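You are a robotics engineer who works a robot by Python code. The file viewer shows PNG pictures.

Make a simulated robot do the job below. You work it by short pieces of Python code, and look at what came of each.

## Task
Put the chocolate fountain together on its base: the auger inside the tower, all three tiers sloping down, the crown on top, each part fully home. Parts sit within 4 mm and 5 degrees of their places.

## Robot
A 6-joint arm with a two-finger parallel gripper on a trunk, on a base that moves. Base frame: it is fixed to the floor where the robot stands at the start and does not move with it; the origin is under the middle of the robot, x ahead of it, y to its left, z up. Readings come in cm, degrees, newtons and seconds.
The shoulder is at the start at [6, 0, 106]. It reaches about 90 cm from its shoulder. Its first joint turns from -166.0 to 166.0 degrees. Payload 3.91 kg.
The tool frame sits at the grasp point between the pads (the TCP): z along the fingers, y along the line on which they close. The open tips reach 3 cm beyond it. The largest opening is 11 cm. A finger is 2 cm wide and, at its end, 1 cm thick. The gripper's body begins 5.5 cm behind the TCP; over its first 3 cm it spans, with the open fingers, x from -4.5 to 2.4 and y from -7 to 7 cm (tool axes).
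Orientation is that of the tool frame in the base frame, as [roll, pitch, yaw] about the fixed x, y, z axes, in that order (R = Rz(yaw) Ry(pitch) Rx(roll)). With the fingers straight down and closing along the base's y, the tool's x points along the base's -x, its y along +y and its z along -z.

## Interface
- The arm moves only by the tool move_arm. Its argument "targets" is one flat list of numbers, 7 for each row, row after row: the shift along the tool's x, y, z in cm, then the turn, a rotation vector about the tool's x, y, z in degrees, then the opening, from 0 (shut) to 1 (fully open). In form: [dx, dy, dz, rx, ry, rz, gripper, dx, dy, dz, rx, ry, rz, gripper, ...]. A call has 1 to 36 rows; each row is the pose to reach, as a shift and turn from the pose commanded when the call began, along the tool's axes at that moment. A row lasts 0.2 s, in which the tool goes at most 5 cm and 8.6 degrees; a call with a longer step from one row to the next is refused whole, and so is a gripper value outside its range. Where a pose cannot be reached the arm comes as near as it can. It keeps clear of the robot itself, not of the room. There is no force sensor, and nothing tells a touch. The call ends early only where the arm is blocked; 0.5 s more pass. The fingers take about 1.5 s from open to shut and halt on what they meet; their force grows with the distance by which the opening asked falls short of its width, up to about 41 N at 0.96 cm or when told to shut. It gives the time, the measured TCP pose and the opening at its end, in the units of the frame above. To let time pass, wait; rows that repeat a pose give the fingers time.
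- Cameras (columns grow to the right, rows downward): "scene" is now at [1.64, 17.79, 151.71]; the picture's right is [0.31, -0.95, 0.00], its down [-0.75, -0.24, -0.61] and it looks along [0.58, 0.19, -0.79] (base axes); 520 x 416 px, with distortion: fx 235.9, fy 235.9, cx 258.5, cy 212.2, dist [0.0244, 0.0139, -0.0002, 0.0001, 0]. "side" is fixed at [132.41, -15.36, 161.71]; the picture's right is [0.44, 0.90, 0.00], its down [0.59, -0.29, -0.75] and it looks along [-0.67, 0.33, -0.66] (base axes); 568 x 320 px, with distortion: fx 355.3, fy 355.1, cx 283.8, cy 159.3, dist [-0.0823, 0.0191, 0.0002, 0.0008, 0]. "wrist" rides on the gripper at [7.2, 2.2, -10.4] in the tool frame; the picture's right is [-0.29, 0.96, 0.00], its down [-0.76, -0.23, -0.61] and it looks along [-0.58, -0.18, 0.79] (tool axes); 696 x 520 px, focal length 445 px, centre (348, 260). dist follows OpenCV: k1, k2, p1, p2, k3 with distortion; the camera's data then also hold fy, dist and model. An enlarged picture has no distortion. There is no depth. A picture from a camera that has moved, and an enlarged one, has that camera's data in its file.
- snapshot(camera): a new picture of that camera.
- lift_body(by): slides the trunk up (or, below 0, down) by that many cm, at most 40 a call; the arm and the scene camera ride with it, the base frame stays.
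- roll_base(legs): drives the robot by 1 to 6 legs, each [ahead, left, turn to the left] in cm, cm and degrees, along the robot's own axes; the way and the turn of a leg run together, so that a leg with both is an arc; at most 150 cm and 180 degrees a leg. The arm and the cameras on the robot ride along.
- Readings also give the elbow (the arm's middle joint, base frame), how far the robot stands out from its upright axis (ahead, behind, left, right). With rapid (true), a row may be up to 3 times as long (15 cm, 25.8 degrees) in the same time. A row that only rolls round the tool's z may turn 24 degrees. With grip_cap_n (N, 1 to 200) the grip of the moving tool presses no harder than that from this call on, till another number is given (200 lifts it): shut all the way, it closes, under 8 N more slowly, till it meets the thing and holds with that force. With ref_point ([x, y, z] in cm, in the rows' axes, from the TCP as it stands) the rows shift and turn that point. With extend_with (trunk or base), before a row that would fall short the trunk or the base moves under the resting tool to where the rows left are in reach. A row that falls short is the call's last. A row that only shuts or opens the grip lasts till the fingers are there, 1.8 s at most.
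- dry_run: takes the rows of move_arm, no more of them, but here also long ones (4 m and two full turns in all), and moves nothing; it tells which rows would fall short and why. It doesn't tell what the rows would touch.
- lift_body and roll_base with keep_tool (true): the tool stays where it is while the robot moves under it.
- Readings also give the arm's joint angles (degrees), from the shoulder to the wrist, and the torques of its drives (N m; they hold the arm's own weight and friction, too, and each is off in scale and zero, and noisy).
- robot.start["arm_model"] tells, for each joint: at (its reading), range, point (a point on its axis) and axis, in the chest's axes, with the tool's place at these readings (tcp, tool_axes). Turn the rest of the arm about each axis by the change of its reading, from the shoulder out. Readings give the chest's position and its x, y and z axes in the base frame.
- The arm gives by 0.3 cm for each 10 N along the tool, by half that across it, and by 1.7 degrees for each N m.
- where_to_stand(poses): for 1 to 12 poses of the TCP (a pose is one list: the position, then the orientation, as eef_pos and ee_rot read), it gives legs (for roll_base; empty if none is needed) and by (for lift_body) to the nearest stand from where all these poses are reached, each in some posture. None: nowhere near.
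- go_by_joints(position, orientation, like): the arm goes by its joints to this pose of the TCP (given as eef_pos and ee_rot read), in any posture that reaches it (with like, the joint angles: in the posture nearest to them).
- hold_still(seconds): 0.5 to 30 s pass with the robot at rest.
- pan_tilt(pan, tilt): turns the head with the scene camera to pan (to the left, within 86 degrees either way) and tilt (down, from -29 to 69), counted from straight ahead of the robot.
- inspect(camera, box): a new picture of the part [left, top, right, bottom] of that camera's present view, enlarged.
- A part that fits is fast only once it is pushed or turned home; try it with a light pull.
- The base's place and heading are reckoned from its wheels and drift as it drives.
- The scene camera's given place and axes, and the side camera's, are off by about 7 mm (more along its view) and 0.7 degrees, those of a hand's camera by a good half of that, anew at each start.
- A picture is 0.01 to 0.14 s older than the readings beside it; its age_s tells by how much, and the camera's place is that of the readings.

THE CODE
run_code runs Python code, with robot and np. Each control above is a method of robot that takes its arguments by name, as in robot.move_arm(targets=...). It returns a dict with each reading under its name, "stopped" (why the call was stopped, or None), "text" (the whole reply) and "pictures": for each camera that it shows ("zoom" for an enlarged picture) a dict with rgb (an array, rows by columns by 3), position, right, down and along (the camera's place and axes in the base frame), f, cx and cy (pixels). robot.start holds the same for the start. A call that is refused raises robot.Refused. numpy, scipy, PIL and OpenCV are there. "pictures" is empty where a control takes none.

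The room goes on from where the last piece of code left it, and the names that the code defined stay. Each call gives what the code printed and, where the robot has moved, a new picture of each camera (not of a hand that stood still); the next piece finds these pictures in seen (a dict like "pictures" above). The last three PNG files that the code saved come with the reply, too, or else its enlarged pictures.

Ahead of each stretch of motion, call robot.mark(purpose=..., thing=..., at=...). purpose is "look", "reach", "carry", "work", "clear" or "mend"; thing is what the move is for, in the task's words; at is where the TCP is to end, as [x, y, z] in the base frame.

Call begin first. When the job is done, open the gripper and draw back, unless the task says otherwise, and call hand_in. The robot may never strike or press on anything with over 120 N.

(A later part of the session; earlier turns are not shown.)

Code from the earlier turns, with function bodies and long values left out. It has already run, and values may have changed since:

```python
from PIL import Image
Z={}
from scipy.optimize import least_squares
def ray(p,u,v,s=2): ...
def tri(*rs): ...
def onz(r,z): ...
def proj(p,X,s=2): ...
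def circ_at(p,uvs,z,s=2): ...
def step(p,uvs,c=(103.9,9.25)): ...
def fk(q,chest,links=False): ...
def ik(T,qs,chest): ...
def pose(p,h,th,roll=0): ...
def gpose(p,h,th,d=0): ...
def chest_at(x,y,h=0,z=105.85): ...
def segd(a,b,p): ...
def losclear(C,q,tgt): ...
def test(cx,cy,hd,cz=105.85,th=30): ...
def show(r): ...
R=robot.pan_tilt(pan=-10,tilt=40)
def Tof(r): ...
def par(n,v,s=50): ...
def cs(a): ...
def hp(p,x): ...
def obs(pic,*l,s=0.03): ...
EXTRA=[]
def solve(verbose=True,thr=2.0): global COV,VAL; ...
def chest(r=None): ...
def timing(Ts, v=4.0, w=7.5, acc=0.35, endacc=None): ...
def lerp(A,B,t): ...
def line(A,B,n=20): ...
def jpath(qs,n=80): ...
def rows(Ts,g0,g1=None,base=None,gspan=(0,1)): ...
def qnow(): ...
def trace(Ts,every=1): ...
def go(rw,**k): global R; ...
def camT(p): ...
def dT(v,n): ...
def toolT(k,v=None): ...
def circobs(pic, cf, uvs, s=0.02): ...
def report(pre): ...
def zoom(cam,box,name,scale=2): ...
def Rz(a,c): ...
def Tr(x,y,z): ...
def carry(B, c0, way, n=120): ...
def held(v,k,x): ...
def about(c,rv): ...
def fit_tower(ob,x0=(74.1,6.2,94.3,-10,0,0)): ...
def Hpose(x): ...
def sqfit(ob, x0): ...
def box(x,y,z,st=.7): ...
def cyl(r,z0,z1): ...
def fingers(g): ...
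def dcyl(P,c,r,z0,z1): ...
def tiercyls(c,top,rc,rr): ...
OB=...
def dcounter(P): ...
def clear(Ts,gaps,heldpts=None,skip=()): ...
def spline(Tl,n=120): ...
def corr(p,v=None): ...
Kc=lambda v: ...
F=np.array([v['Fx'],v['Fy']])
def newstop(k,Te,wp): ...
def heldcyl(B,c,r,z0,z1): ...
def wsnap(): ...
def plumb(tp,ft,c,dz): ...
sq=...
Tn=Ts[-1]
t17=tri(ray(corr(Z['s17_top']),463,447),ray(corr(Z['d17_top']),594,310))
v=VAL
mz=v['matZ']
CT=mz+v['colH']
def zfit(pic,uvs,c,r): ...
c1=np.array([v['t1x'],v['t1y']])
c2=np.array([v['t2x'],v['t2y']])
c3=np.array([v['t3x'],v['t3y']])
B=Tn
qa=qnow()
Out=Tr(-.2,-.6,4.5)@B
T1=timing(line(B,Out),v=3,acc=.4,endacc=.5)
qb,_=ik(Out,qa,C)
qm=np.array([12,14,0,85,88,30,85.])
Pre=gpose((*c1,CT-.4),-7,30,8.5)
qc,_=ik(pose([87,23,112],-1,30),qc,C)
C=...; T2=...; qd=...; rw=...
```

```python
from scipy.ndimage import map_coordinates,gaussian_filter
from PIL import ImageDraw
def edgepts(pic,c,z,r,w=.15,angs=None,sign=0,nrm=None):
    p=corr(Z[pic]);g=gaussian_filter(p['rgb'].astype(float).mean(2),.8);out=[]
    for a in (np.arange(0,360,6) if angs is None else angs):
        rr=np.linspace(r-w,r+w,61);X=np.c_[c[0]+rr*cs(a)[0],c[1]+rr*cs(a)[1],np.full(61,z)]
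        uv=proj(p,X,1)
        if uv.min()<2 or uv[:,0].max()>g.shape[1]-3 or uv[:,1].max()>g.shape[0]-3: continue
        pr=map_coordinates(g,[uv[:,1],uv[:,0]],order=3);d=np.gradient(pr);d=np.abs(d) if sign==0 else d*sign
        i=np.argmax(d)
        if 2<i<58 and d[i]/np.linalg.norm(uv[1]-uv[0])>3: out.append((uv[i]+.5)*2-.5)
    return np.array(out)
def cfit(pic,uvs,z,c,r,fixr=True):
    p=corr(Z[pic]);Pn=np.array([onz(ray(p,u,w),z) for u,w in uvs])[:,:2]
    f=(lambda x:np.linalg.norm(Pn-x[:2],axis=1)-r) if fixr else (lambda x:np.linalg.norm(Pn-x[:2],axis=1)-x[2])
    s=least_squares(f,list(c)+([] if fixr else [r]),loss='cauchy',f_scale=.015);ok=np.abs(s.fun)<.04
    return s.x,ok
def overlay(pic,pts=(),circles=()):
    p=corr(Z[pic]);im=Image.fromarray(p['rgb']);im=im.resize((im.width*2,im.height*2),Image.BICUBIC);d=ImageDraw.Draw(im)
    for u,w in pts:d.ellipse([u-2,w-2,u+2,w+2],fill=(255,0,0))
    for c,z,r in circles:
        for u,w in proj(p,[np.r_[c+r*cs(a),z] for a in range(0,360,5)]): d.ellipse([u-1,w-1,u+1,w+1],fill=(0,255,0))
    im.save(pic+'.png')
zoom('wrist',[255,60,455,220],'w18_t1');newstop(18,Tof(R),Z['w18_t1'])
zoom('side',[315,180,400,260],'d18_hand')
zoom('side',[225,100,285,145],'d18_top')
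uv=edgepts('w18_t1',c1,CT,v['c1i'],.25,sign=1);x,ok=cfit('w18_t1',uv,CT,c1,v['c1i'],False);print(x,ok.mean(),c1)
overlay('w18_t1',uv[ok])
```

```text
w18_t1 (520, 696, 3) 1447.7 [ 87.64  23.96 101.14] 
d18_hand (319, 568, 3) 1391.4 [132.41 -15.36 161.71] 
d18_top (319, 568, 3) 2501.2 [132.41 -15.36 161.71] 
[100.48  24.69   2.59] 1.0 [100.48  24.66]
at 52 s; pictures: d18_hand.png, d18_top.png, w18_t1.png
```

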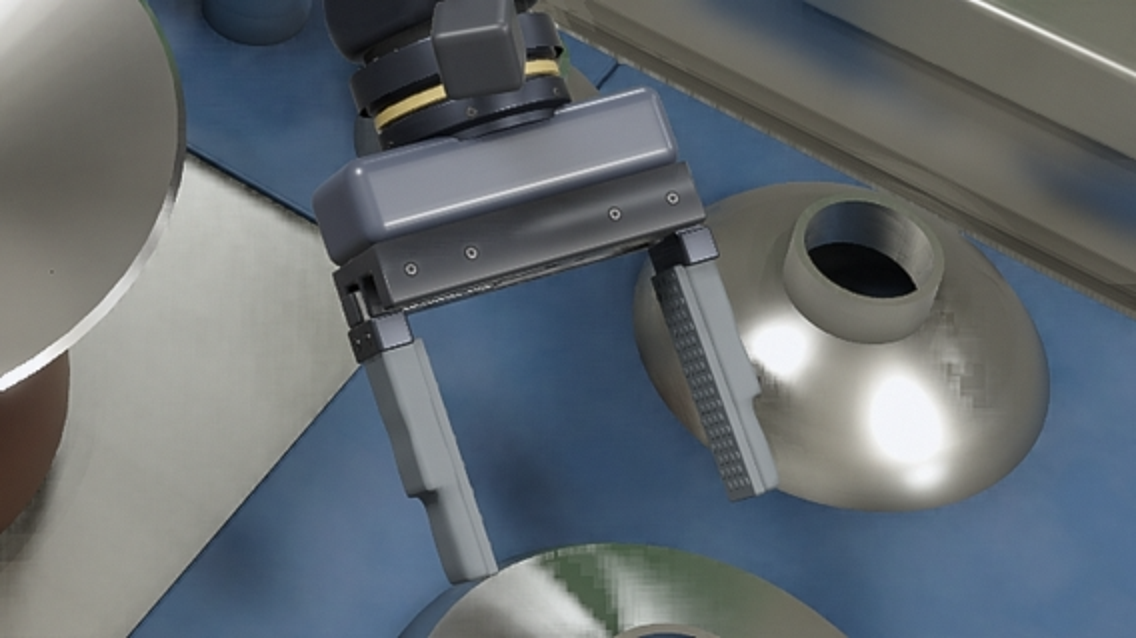

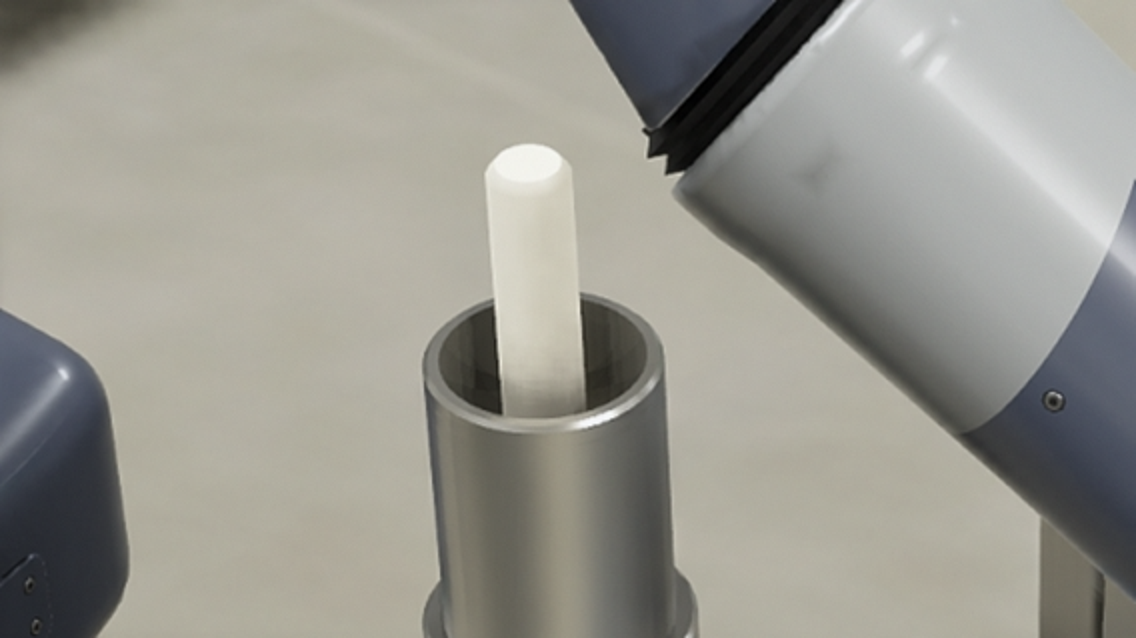

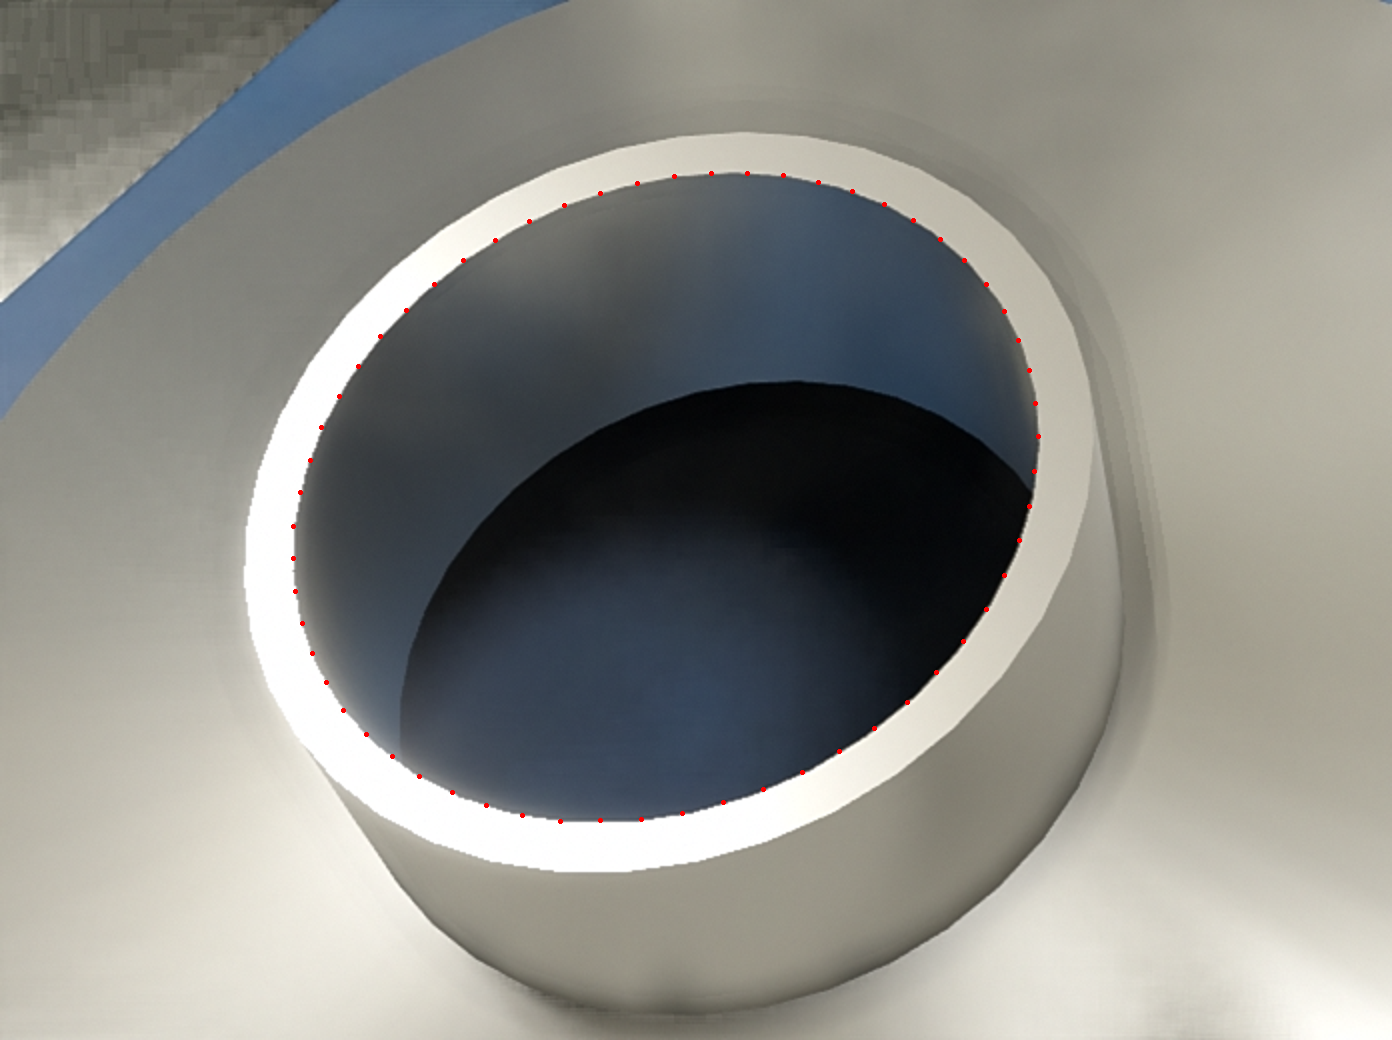

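```python
circobs('w18_t1',lambda v:(v['t1x'],v['t1y'],v['matZ']+v['colH'],v['c1i']),[tuple(x) for x in uv[ok][::5]],s=.02)
obs('d18_hand',('sppo',411,269),('sppi',471,252),('spni',615,213),('spno',673,198))
solve(False);v=VAL;mz=v['matZ'];CT=mz+v['colH'];c1=np.array([v['t1x'],v['t1y']])
B=toolT(18);G=gpose((*c1,CT-.35),-7,30,1.8)
Ts=timing(line(B,G),v=2.5,acc=.4,endacc=.3);clear(Ts,8)
rw=rows(Ts,.8,.68,base=B);rw+=rw[-7:]; rw+=rw[-7:-1]+[0.0]
robot.mark(purpose='reach',thing='largest tier',at=G[:3,3].round(1).tolist())
go(rw,grip_cap_n=30);print(G[:3,3])
zoom('wrist',[220,100,520,340],'w19_t1');newstop(19,Tof(R),Z['w19_t1'])
zoom('side',[325,215,415,315],'d19_hand')
```

```text
chi2 154.87776270446687 n 387
  big ('s4_pins', 'pinA') [ 0.01 -0.05]
  big ('s4_pins', 'pinB') [ 0.05 -0.07]
{('body', 'basin'): (3.0, 1), ('fing', 't1'): (0.0, 5), ('body', 't1'): (2.6, 5), ('fing', 'table'): (3.4, 5)}
{'stopped': None, 'time_s': 54.5, 'eef_pos': [98.82, 24.77, 86.48], 'ee_rot': [179.7, -60.1, -6.7], 'finger_gap': 5.87, 'joint angles': [-11.5, 77.3, 0.0, 44.3, 98.7, -37.0, 104.1], 'joint torques': [0.15, -36.87, -0.12, -8.8, -0.46, -0.34, -0.04], 'robot x, y, heading': [25.88, -12.51, 24.6], 'chest position': [25.93, -12.29, 106.01]}
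[98.96 24.87 86.26]
w19_t1 (520, 696, 3) 965.1 [93.23 23.26 97.93] 
d19_hand (319, 568, 3) 1091.2 [132.41 -15.36 161.71]
at 55 s; pictures: scene, wrist, side, w19_t1.png, d19_hand.png
```

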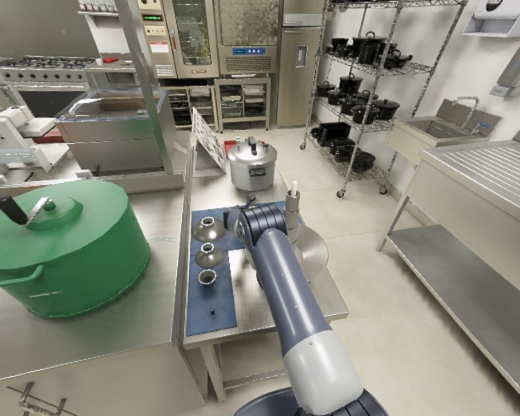

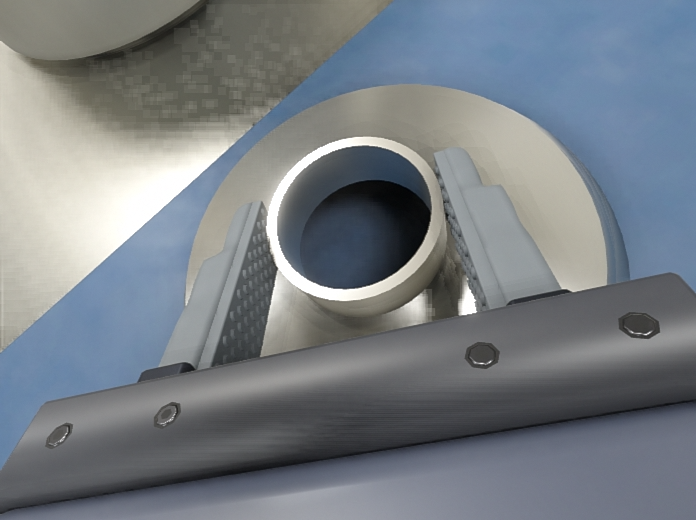

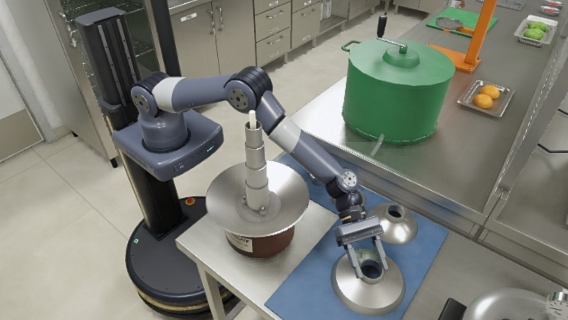

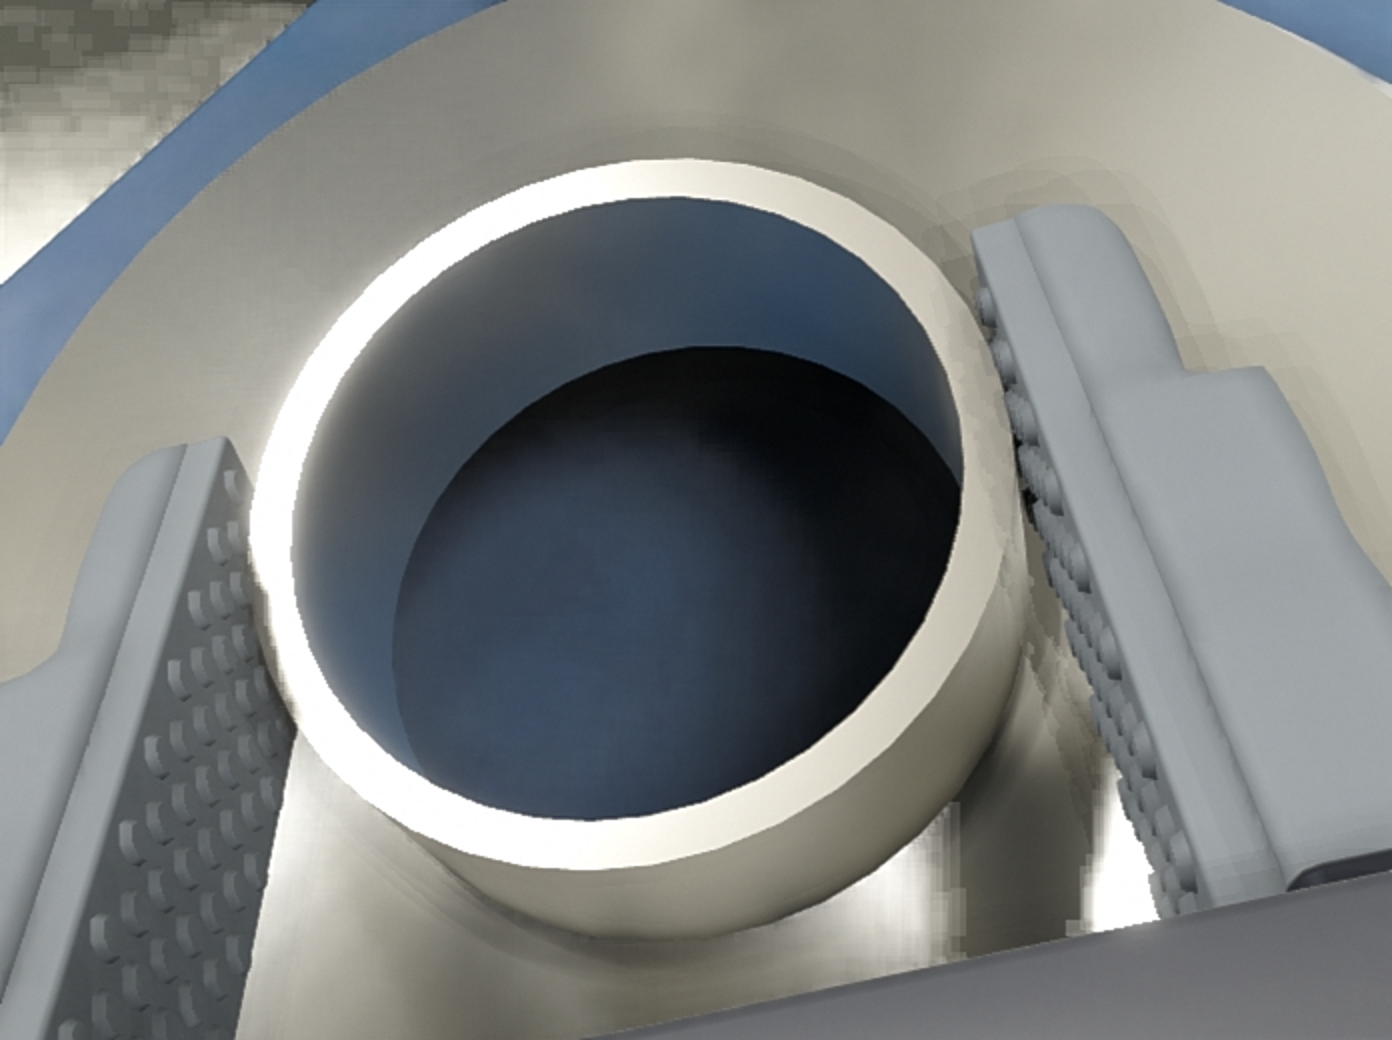

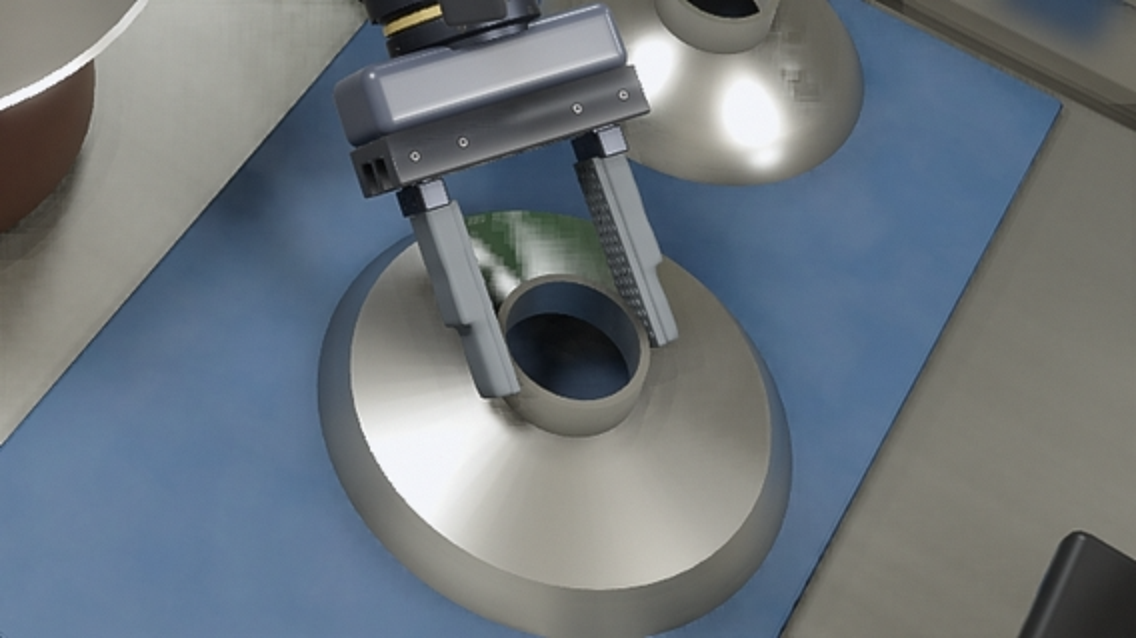

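```python
def basis(n):
    n=n/np.linalg.norm(n);a=np.cross([0,1,0],n);a/=np.linalg.norm(a);return a,np.cross(n,a),n
def edge3(p,c,n,r,w,angs,sign=0,thr=3):
    a,b,n=basis(n);g=gaussian_filter(p['rgb'].astype(float).mean(2),.8);out=[]
    for t in angs:
        rr=np.linspace(r-w,r+w,61);X=c+np.outer(rr,a*cs(t)[0]+b*cs(t)[1]);uv=proj(p,X,1)
        if uv.min()<2 or uv[:,0].max()>g.shape[1]-3 or uv[:,1].max()>g.shape[0]-3: continue
        d=np.gradient(map_coordinates(g,[uv[:,1],uv[:,0]],order=3));d=np.abs(d) if sign==0 else d*sign;i=np.argmax(d)
        if 2<i<58 and d[i]/np.linalg.norm(uv[1]-uv[0])>thr: out.append((uv[i]+.5)*2-.5)
    return np.array(out).reshape(-1,2)
def radres(p,uvs,c,n,r):
    if len(uvs)==0: return np.zeros(0)
    u=(np.array(uvs,float)+.5)/2-.5
    D=p['along']+np.outer((u[:,0]-p['cx'])/p['f'],p['right'])+np.outer((u[:,1]-p['cy'])/p['f'],p['down'])
    t=((c-p['position'])@n)/(D@n);return np.linalg.norm(p['position']+D*t[:,None]-c,axis=1)-r
def nvec(a,b): n=np.array([np.tan(np.radians(a)),np.tan(np.radians(b)),1]);return n/np.linalg.norm(n)
def fitcollar(pic,c,rings,ab=(0,0),ws=(.2,.07),fixtilt=False):
    # rings: (depth below top, radius, angles, sign)
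    p=corr(Z[pic]);x=np.r_[c,ab]
    for w in ws:
        n=nvec(*x[3:]);E=[edge3(p,x[:3]-d*n,n,r,w,an,sg) for d,r,an,sg in rings]
        def f(x):
            n=nvec(*x[3:]);return np.r_[np.concatenate([radres(p,e,x[:3]-d*n,n,r) for e,(d,r,_,_) in zip(E,rings)]),(x[3:]-ab)*(.02 if fixtilt else .0005)]
        s=least_squares(f,x,loss='cauchy',f_scale=.012);x=s.x
    ok=np.abs(s.fun[:-2])<.03;allp=np.vstack(E);overlay(pic,allp[ok]);print(pic,'collar',x,'n',[len(e) for e in E],'inl',round(ok.mean(),2),'rms',round(float(np.sqrt((s.fun[:-2][ok]**2).mean())),4))
    return x[:3],nvec(*x[3:])
A360=np.arange(0,360,6)
r1=[(0,v['c1i'],A360,1),(0,v['c1o'],A360,-1),(2.3,v['c1i'],np.arange(-40,90,5),1)]
cc,nn=fitcollar('w19_t1',np.r_[c1,CT],r1)
B=toolT(19);ct=np.linalg.inv(B)@np.r_[cc,1];nt=B[:3,:3].T@nn;print(ct,nt)
K=np.array([v['Kx'],v['Ky']]);c0=cc[:2];z0=cc[2]
Ts=timing(carry(B,c0,[(c0[0],c0[1],3,0),(97.5,25,104-z0,0),(89,21.5,122-z0,0),(79.5,12,128.7-z0,0),(K[0]+.4,K[1]+.5,127.5-z0,0),(K[0],K[1],124.5-z0,0),(K[0],K[1],121.5-z0,0)]),v=4,w=6,acc=.25,endacc=.2)
def tierpts(B,c,rc,rr):
    P=np.vstack([cyl(rr,c[2]-5.3,c[2]-4.3),cyl(rr*.7,c[2]-3.2,c[2]-3.2),cyl(rc,c[2]-2.3,c[2])])+[c[0],c[1],0];return (P-B[:3,3])@B[:3,:3]
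trace(Ts);clear(Ts,5.9,tierpts(B,cc,2.59,9.5),skip=('t1',))
rw=rows(Ts,0,base=B);print(robot.dry_run(targets=rw)['text'])
```

```text
w19_t1 collar [100.53  24.58  85.75  -0.02  -0.09] n [60, 58, 26] inl 0.99 rms 0.0049
[ 0.22 -0.01  1.83  1.  ] [ 0.87  0.   -0.5 ]
0 [98.8 24.8 87.1] [-12.  77.  45. 100. -37. 103.] 0.0 wr [81. 27. 97.] cam [93. 23. 99.] fa 12.5
1 [98.8 24.8 88.8] [-12.  75.  45. 101. -37. 101.] 0.0 wr [81. 27. 99.] cam [ 93.  23. 100.] fa 12.5
2 [98.8 24.8 91.3] [-12.  72.  46. 103. -38.  98.] 0.0 wr [ 81.  27. 102.] cam [ 93.  23. 103.] fa 12.5
3 [98.3 24.9 94.8] [-12.  68.  48. 106. -39.  95.] 0.0 wr [ 81.  27. 105.] cam [ 93.  23. 106.] fa 12.7
4 [97.5 25.  98.5] [-13.  64.  49. 109. -40.  91.] 0.0 wr [ 80.  27. 109.] cam [ 92.  24. 110.] fa 13.2
5 [ 96.5  25.2 102.2] [-13.  60.  51. 112. -42.  88.] 0.0 wr [ 79.  27. 112.] cam [ 91.  24. 114.] fa 13.7
6 [ 95.5  25.2 105.8] [-14.  56.  52. 115. -43.  84.] 0.0 wr [ 78.  27. 116.] cam [ 90.  24. 117.] fa 14.2
7 [ 94.3  24.9 109.4] [-14.  52.  53. 118. -45.  80.] 0.0 wr [ 77.  27. 120.] cam [ 89.  23. 121.] fa 15.1
8 [ 92.9  24.5 112.9] [-15.  47.  54. 120. -47.  77.] 0.0 wr [ 75.  27. 123.] cam [ 87.  23. 124.] fa 16.1
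9 [ 91.4  23.8 116.3] [-15.  43.  56. 122. -49.  74.] 0.0 wr [ 74.  26. 127.] cam [ 86.  22. 128.] fa 17.4
10 [ 89.6  22.9 119.5] [-16.  39.  57. 124. -51.  72.] 0.0 wr [ 72.  25. 130.] cam [ 84.  21. 131.] fa 19.0
11 [ 87.5  21.8 122.5] [-17.  34.  60. 125. -53.  70.] 0.0 wr [ 70.  24. 133.] cam [ 82.  20. 134.] fa 20.6
12 [ 85.2  20.1 125. ] [-17.  29.  63. 126. -54.  68.] 0.0 wr [ 68.  22. 135.] cam [ 80.  19. 136.] fa 22.0
13 [ 83.   17.9 127.1] [-17.  23.  67. 127. -54.  66.] 0.0 wr [ 65.  20. 137.] cam [ 77.  16. 138.] fa 23.0
14 [ 80.7  15.3 128.6] [-16.  18.  72. 128. -55.  65.] 0.0 wr [ 63.  17. 139.] cam [ 75.  14. 140.] fa 23.8
15 [ 78.2  12.6 129.4] [-15.  12.  78. 129. -54.  64.] 0.0 wr [ 61.  15. 140.] cam [ 73.  11. 141.] fa 24.6
16 [ 75.5   9.8 129.2] [-15.   6.  84. 128. -53.  65.] 0.0 wr [ 58.  12. 139.] cam [ 70.   8. 141.] fa 25.2
17 [ 73.2   7.3 128.5] [-14.   0.  91. 128. -52.  65.] 0.0 wr [ 56.   9. 139.] cam [ 68.   6. 140.] fa 25.9
18 [ 72.5   6.5 126.1] [-13.  -1.  96. 126. -49.  69.] 0.0 wr [ 55.   9. 136.] cam [ 67.   5. 138.] fa 24.7
19 [ 72.4   6.4 124. ] [-13.  -0.  99. 123. -47.  73.] 0.0 wr [ 55.   9. 134.] cam [ 67.   5. 135.] fa 23.6
20 [ 72.4   6.4 122.8] [-13.   1. 101. 121. -46.  76.] 0.0 wr [ 55.   9. 133.] cam [ 67.   5. 134.] fa 22.8
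21 [ 72.4   6.4 122.2] [-13.   1. 101. 120. -45.  77.] 0.0 wr [ 55.   9. 132.] cam [ 67.   5. 134.] fa 22.6
{('body', 'basin'): (3.1, 0), ('held', 't2'): (3.9, 0), ('held', 'table'): (0.6, 0), ('held', 'auger'): (1.9, 21), ('fing', 'auger'): (2.2, 20), ('fing', 'tower'): (3.0, 21), ('held', 'tower'): (2.3, 21)}
every row is in reach
at 55 s; pictures: scene, wrist, side, w19_t1.png
```

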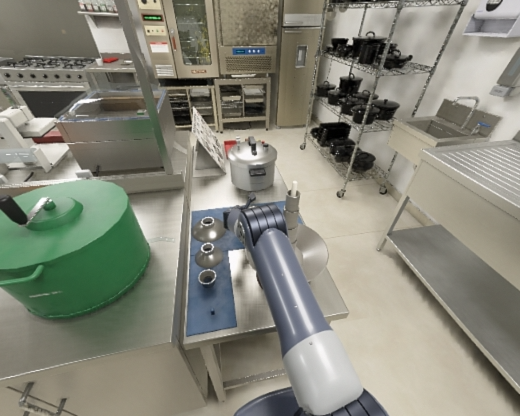

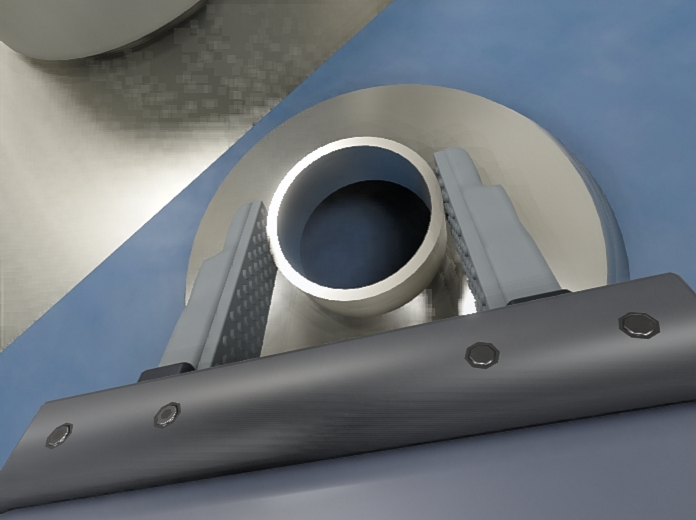

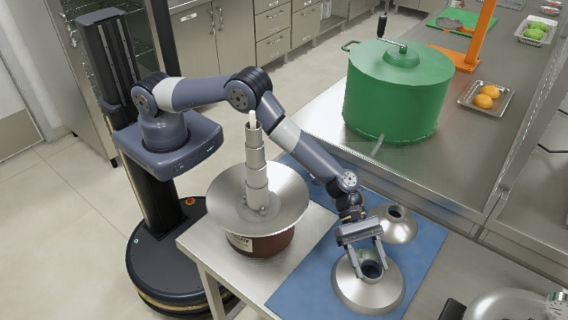

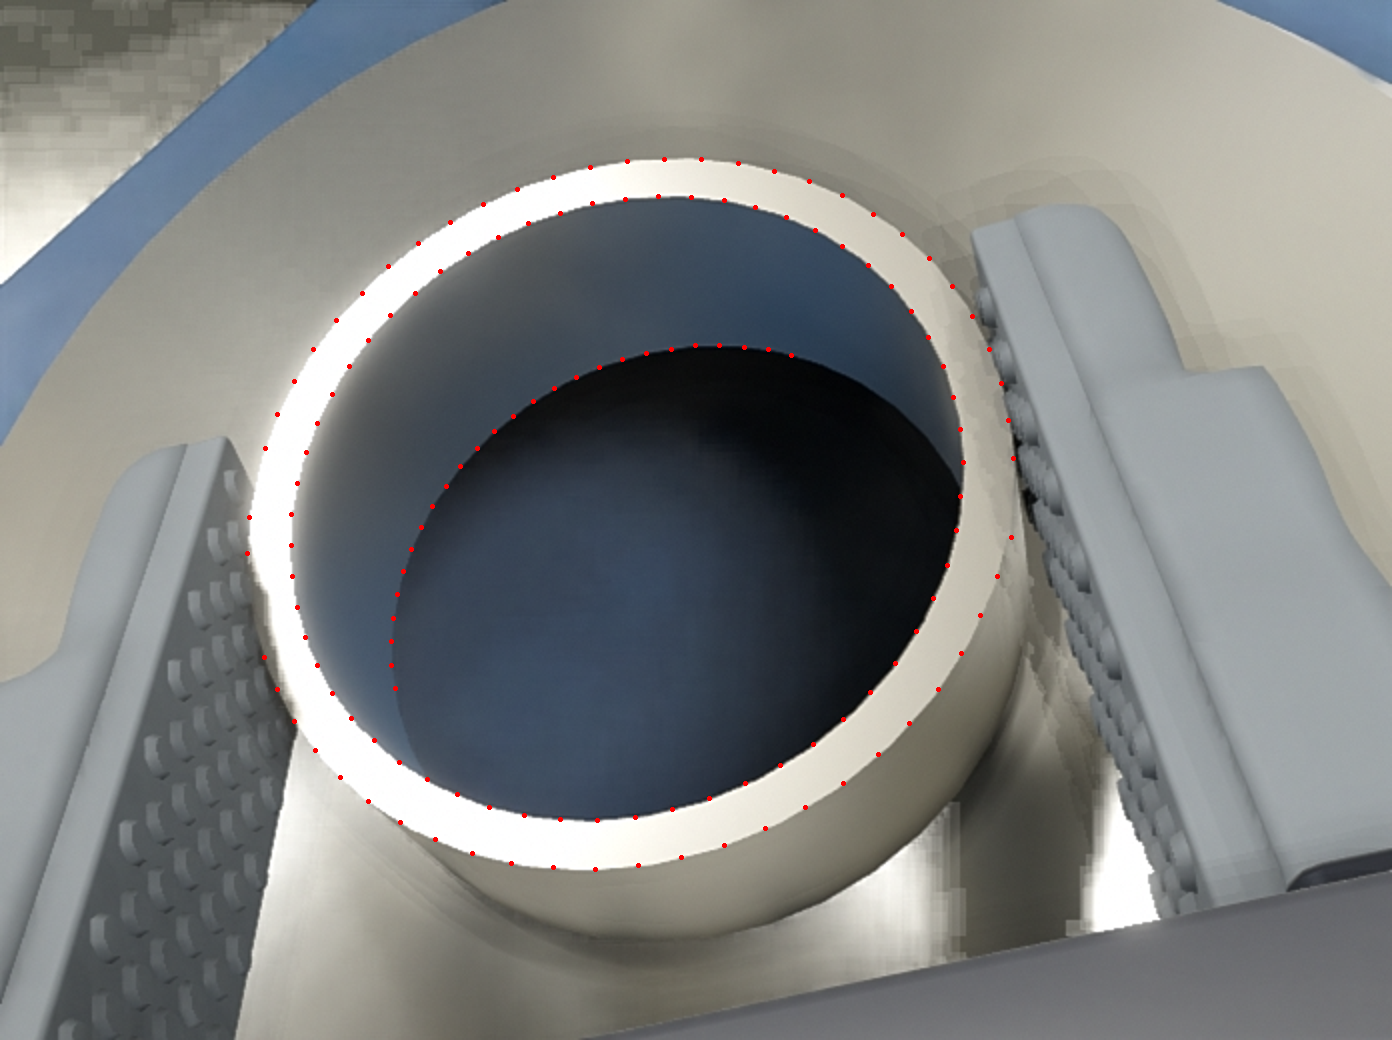

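```python
robot.mark(purpose='carry',thing='largest tier',at=Ts[-1][:3,3].round(1).tolist())
go(rw);Tn=Ts[-1];print(Tn[:3,3])
zoom('wrist',[220,100,520,340],'w20_t1');newstop(20,Tof(R),Z['w20_t1'])
zoom('side',[205,55,305,145],'d20_hand')
B=toolT(20);cc,nn=fitcollar('w20_t1',(B@ct)[:3],r1);print(np.linalg.inv(B)@np.r_[cc,1],B[:3,:3].T@nn)
```

```text
{'stopped': None, 'time_s': 59.3, 'eef_pos': [72.37, 6.47, 121.87], 'ee_rot': [179.8, -60.2, -7.1], 'finger_gap': 5.86, 'joint angles': [-13.4, 1.4, 0.0, 101.5, 119.5, -45.3, 77.9], 'joint torques': [0.26, -11.45, 0.19, -11.97, -0.64, 0.29, -0.03], 'robot x, y, heading': [25.88, -12.51, 24.6], 'chest position': [25.7, -12.19, 106.01]}
[ 72.43   6.43 122.22]
w20_t1 (520, 696, 3) 965.1 [ 66.62   5.06 133.24] 
d20_hand (319, 568, 3) 1242.3 [132.41 -15.36 161.71] 
w20_t1 collar [ 74.01   6.29 121.12   0.02  -0.01] n [55, 47, 2] inl 0.96 rms 0.0056
[ 0.23 -0.01  1.82  1.  ] [ 0.87  0.   -0.5 ]
at 59 s; pictures: scene, wrist, side, d20_hand.png, w20_t1.png
```

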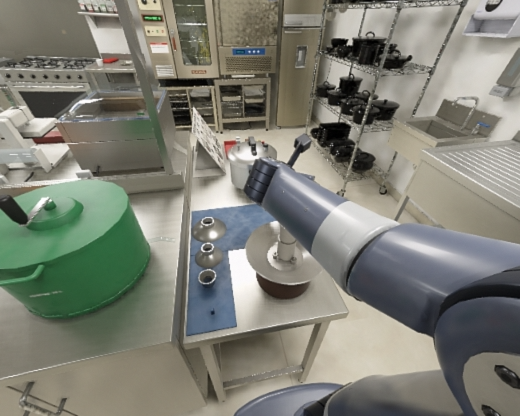

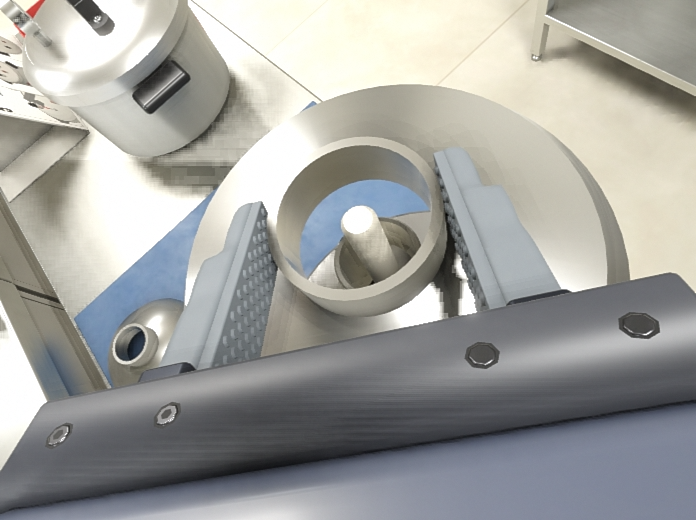

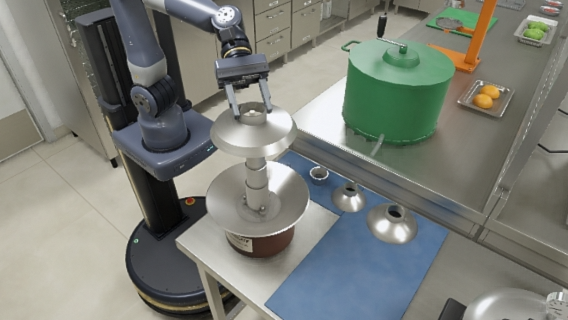

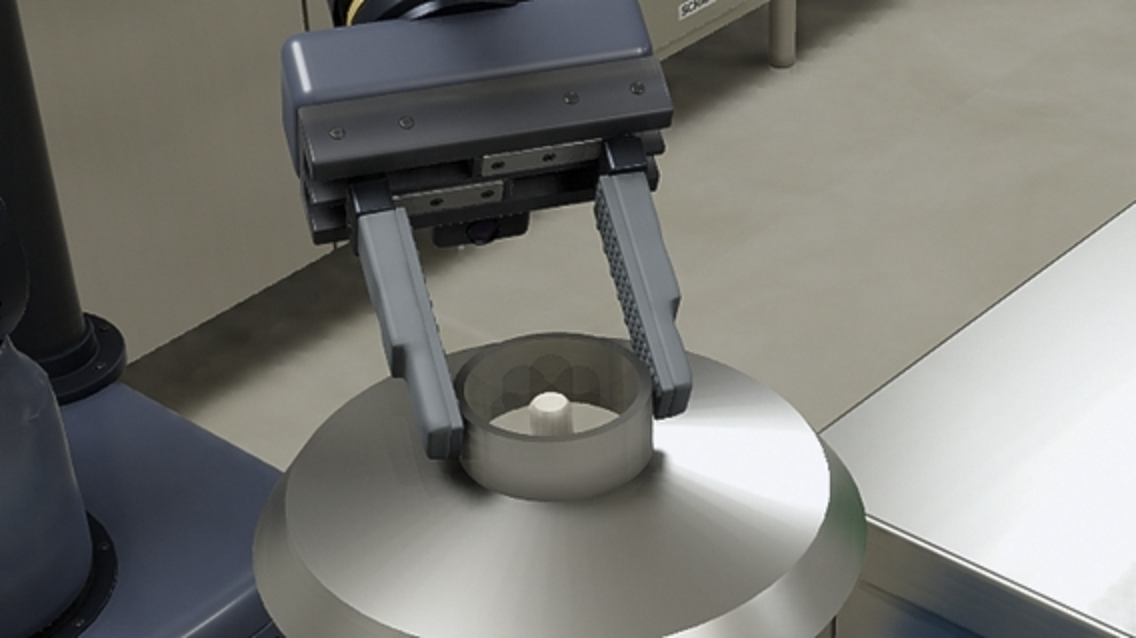

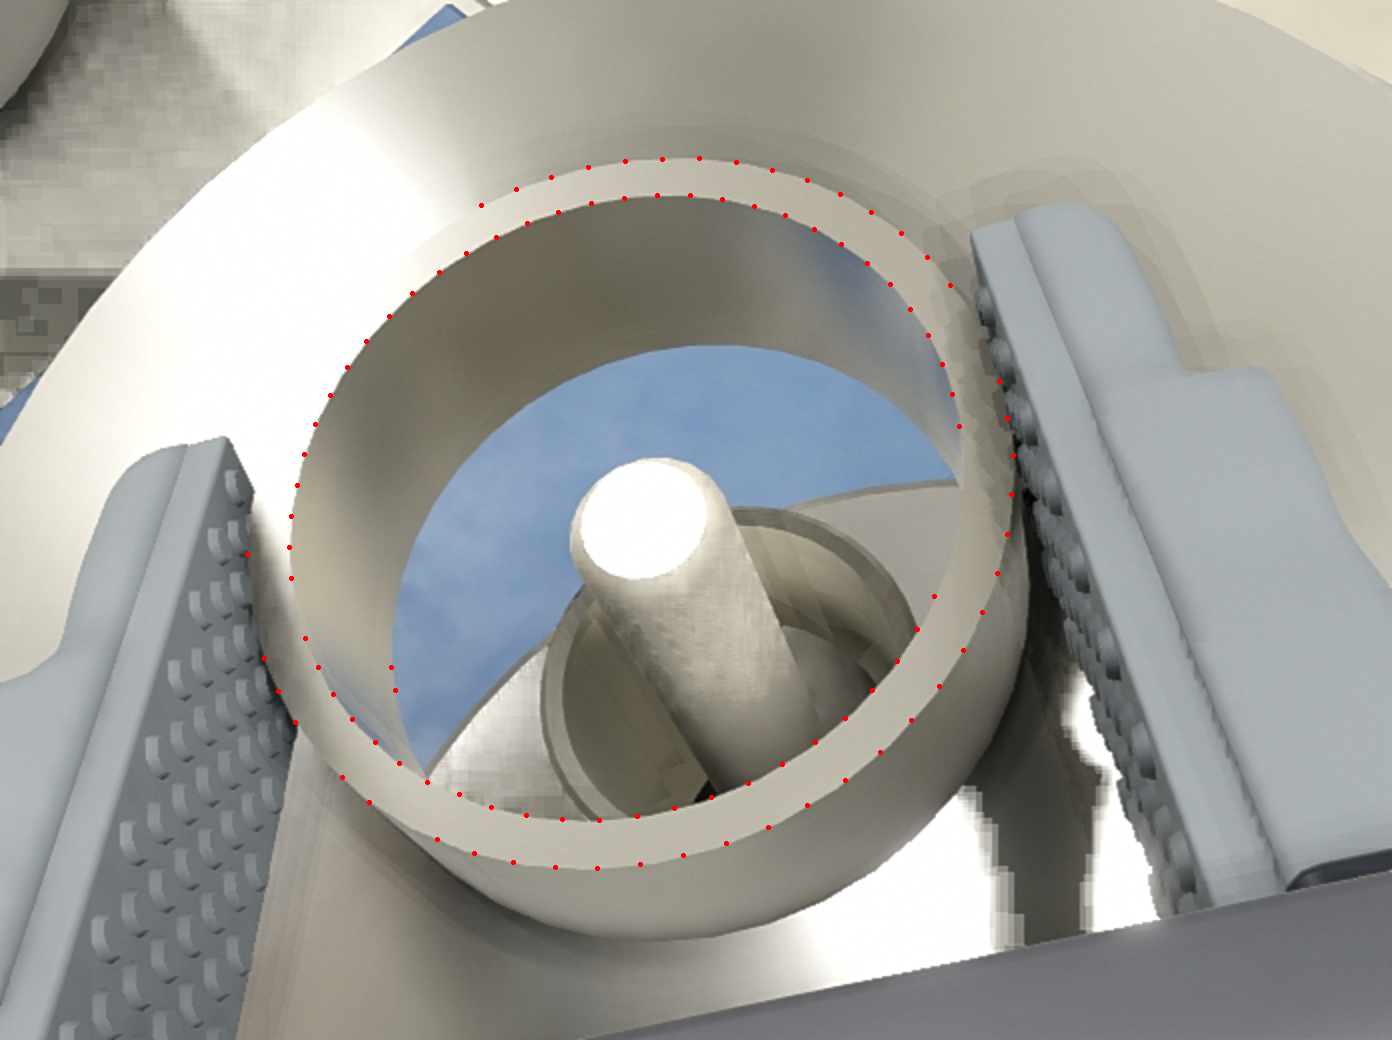

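```python
obs('d20_hand',('sppo',337,133),('sppi',406,122),('spni',571,98),('spno',638,89))
KZ=v['shZ']+v['TH']
circobs('w20_t1',Kc,[(563,700),(575,645),(597,608),(748,525),(820,540),(875,580),(902,630),(578,765),(610,802)],s=.02)
solve(False);v=VAL;K=np.array([v['Kx'],v['Ky']]);KZ=v['shZ']+v['TH']
B=toolT(20);cc=(B@ct)[:3];print(cc,K,'auger top',tri(ray(corr(Z['w20_t1']),643,519),ray(corr(Z['d20_hand']),549,402)))
def level(B,ct,nt,tgt):
    cc=(B@ct)[:3];nn=B[:3,:3]@nt
    return Tr(*(np.array(tgt)-cc))@about(cc,np.degrees(np.cross(nn,[0,0,1])))@B
S1,S2,S3=[v['shZ']+v[h] for h in('h1','h2','h3')];print(S1,S2,S3)
Tn=level(B,ct,nt,(*K,S2+2.3+.6))
Ts=timing(line(Tr(*(K-cc[:2]),0)@B,Tn),v=2,acc=.3,endacc=.22)
clear(Ts,5.9,skip=('t1',))
robot.mark(purpose='carry',thing='largest tier',at=level(B,ct,nt,(*K,S1+2.3))[:3,3].round(1).tolist())
go(rows(Ts,0,base=B));print(Tn[:3,3])
zoom('wrist',[60,0,540,360],'w21_t1');newstop(21,Tof(R),Z['w21_t1'])
zoom('side',[215,85,300,180],'d21_hand')
```

```text
chi2 194.75246823893443 n 404
  big ('s4_pins', 'pinA') [ 0.01 -0.05]
  big ('s4_pins', 'pinB') [ 0.05 -0.07]
[ 74.09   6.34 121.14] [74.09  6.22] auger top (array([ 74.06,   6.21, 120.6 ]), [0.03, 0.03])
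100.20226916574052 106.30997584483231 112.10856525857785
{('fing', 'tower'): (0.7, 5), ('fing', 'auger'): (2.2, 0), ('body', 'tower'): (3.5, 9)}
{'stopped': None, 'time_s': 61.8, 'eef_pos': [72.19, 6.48, 109.9], 'ee_rot': [179.7, -60.2, -7.0], 'finger_gap': 5.86, 'joint angles': [-13.5, 11.4, 0.0, 114.6, 94.2, -38.4, 111.4], 'joint torques': [0.48, -15.09, -0.15, -10.3, -0.57, -0.44, 0.0], 'robot x, y, heading': [25.88, -12.51, 24.6], 'chest position': [25.71, -12.18, 106.01]}
[ 72.41   6.43 109.93]
w21_t1 (520, 696, 3) 643.4 [ 66.44   4.91 121.34] 
d21_hand (319, 568, 3) 1185.0 [132.41 -15.36 161.71]
at 62 s; pictures: scene, wrist, side, w21_t1.png, d21_hand.png
```

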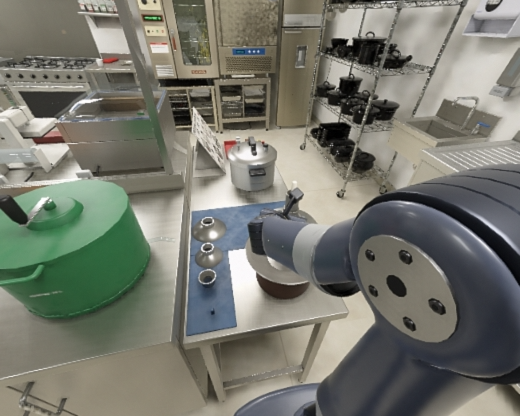

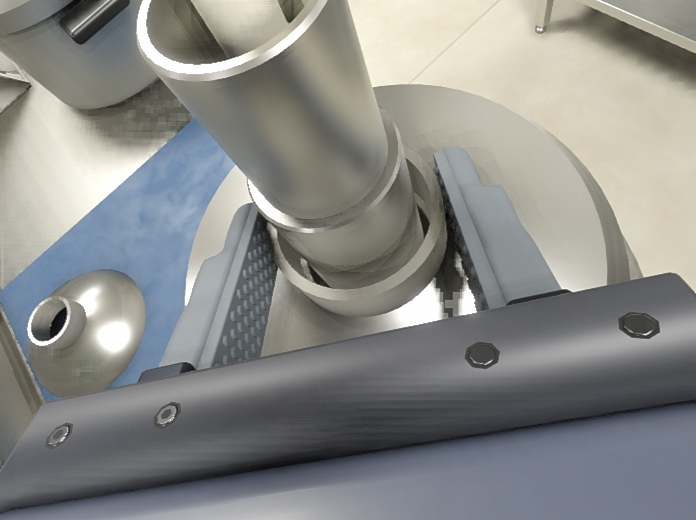

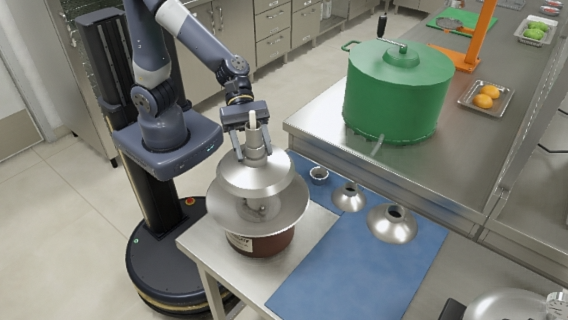

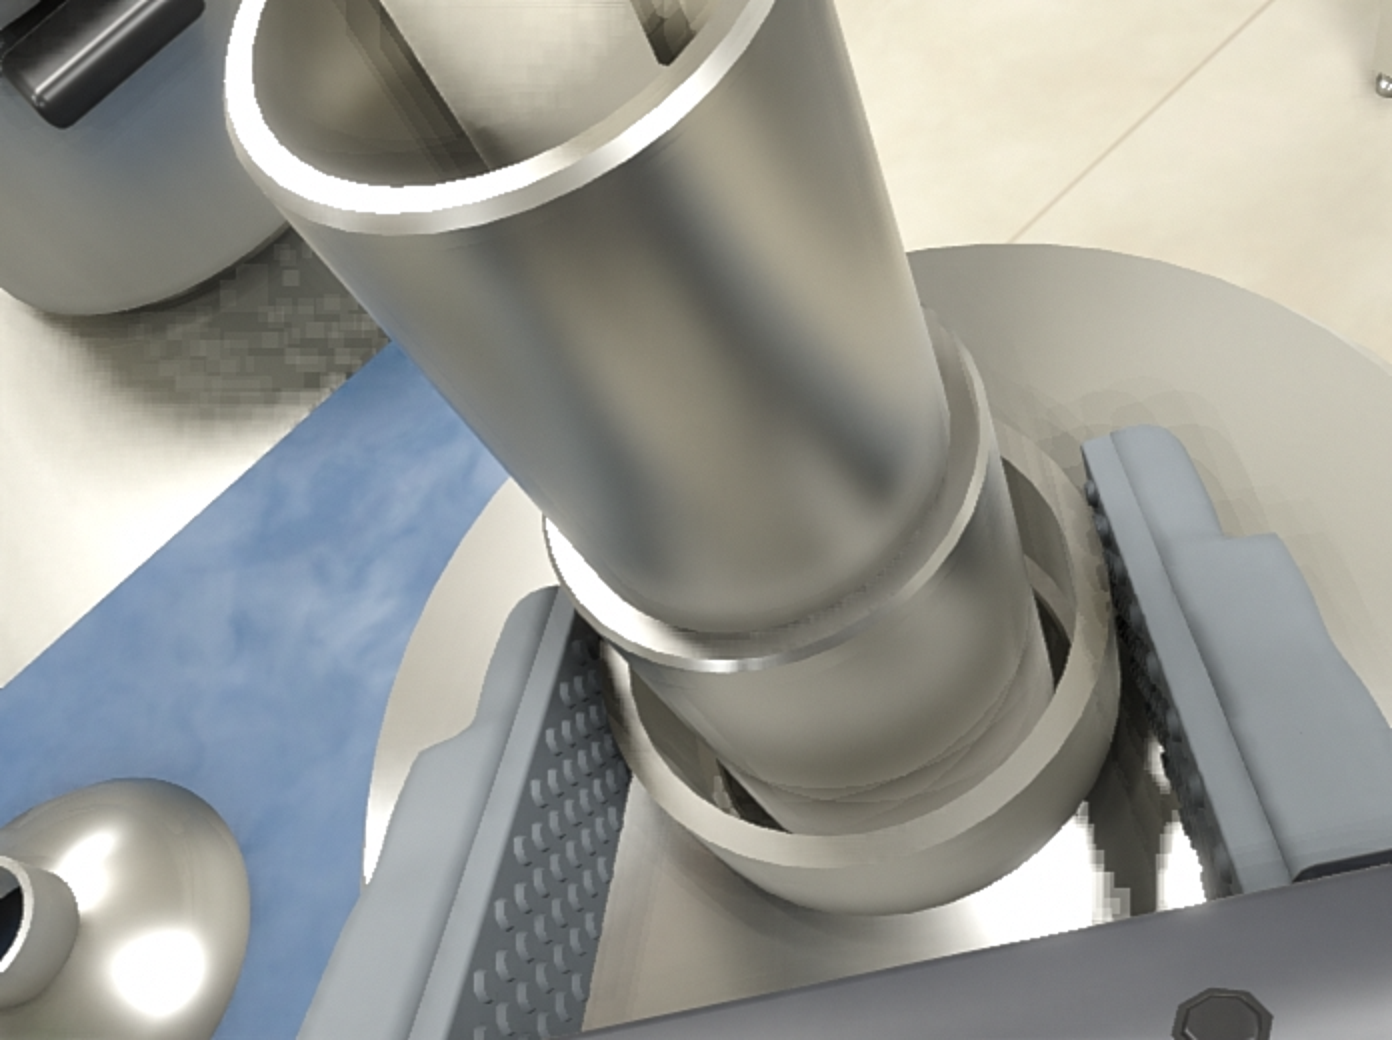

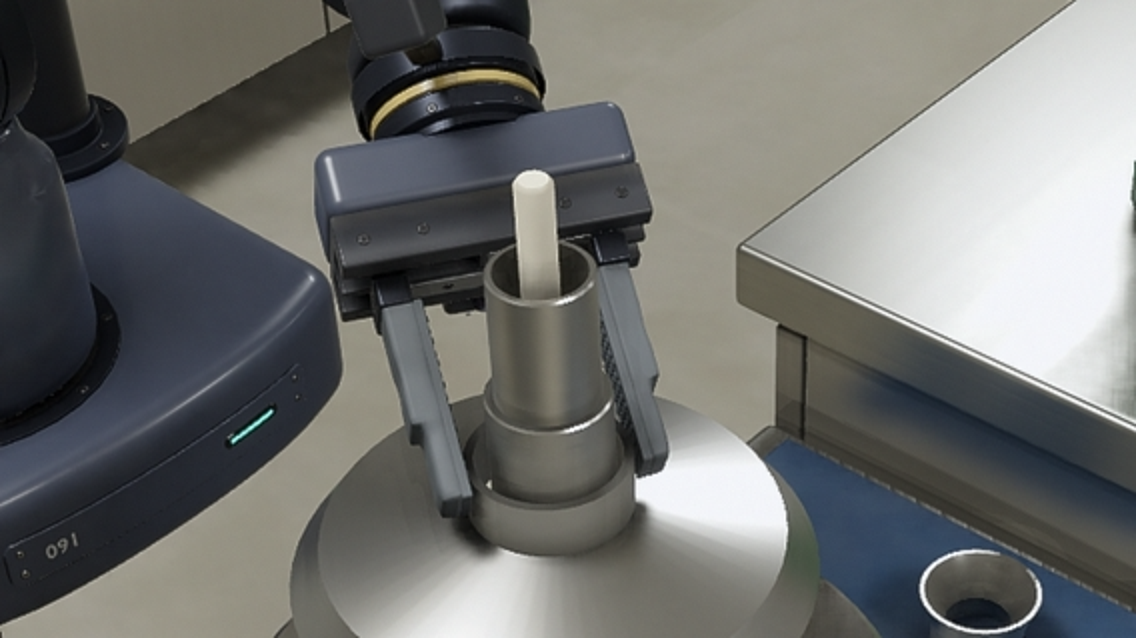

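```python
EXTRA.pop()
def rimfit(pic,angs=A360,ws=(.2,.08,.04),r=None,sign=1):
    p=corr(Z[pic]);x=np.r_[K,KZ];n=np.array([0,0,1.]);r=r or VAL['ri']
    for w in ws:
        E=edge3(p,x,n,r,w,angs,sign,thr=2)
        s=least_squares(lambda x:np.r_[radres(p,E,x,n,r),(x[2]-KZ)*.1],x,loss='cauchy',f_scale=.01);x=s.x
    ok=np.abs(s.fun[:-1])<.02;overlay(pic,E[ok]);print(pic,'rim',x,len(E),ok.sum(),'rms',round(float(np.sqrt((s.fun[:-1][ok]**2).mean())),4));return x,E[ok]
x,E=rimfit('w20_t1',ws=(.1,.06,.04));circobs('w20_t1',Kc,[tuple(e) for e in E[::3]],s=.015)
x,E=rimfit('w21_t1',angs=np.arange(60,320,4));circobs('w21_t1',Kc,[tuple(e) for e in E[::4]],s=.01)
obs('d21_hand',('sppo',363,239),('sppi',423,228),('spni',565,203),('spno',622,192))
solve(False);v=VAL;K=np.array([v['Kx'],v['Ky']]);KZ=v['shZ']+v['TH'];report(('K','ri','S21','wrist'))
B=toolT(21);cc=(B@ct)[:3];nn=B[:3,:3]@nt;print(cc,nn*57.3,'bottom',cc-2.3*nn,K,'rim-only offset',x[:2]-K)
```

```text
w20_t1 rim [ 74.24   6.3  116.83] 23 20 rms 0.0067
w21_t1 rim [ 74.16   6.29 117.05] 40 40 rms 0.0026
chi2 162.233712246593 n 420
  big ('s4_pins', 'pinA') [ 0.01 -0.05]
  big ('s4_pins', 'pinB') [ 0.05 -0.07]
wristt0=-0.18(0.02), wristr0=-0.15(0.05), wristt1=-0.13(0.03), wristr1=0.02(0.04), wristt2=-0.31(0.07), wristr2=-0.11(0.05), Kx=74.11(0.03), Ky=6.24(0.03), ri=1.59(0.00), S21t0=-0.00(0.03), S21r0=-0.01(0.09), S21t1=0.04(0.03), S21r1=-0.01(0.09), S21t2=0.00(0.03), S21r2=0.02(0.09)
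[ 73.83   6.19 109.17] [-0.12 -0.09 57.3 ] bottom [ 73.84   6.19 106.87] [74.11  6.24] rim-only offset [0.05 0.06]
at 62 s; pictures: w20_t1.png, w21_t1.png
```

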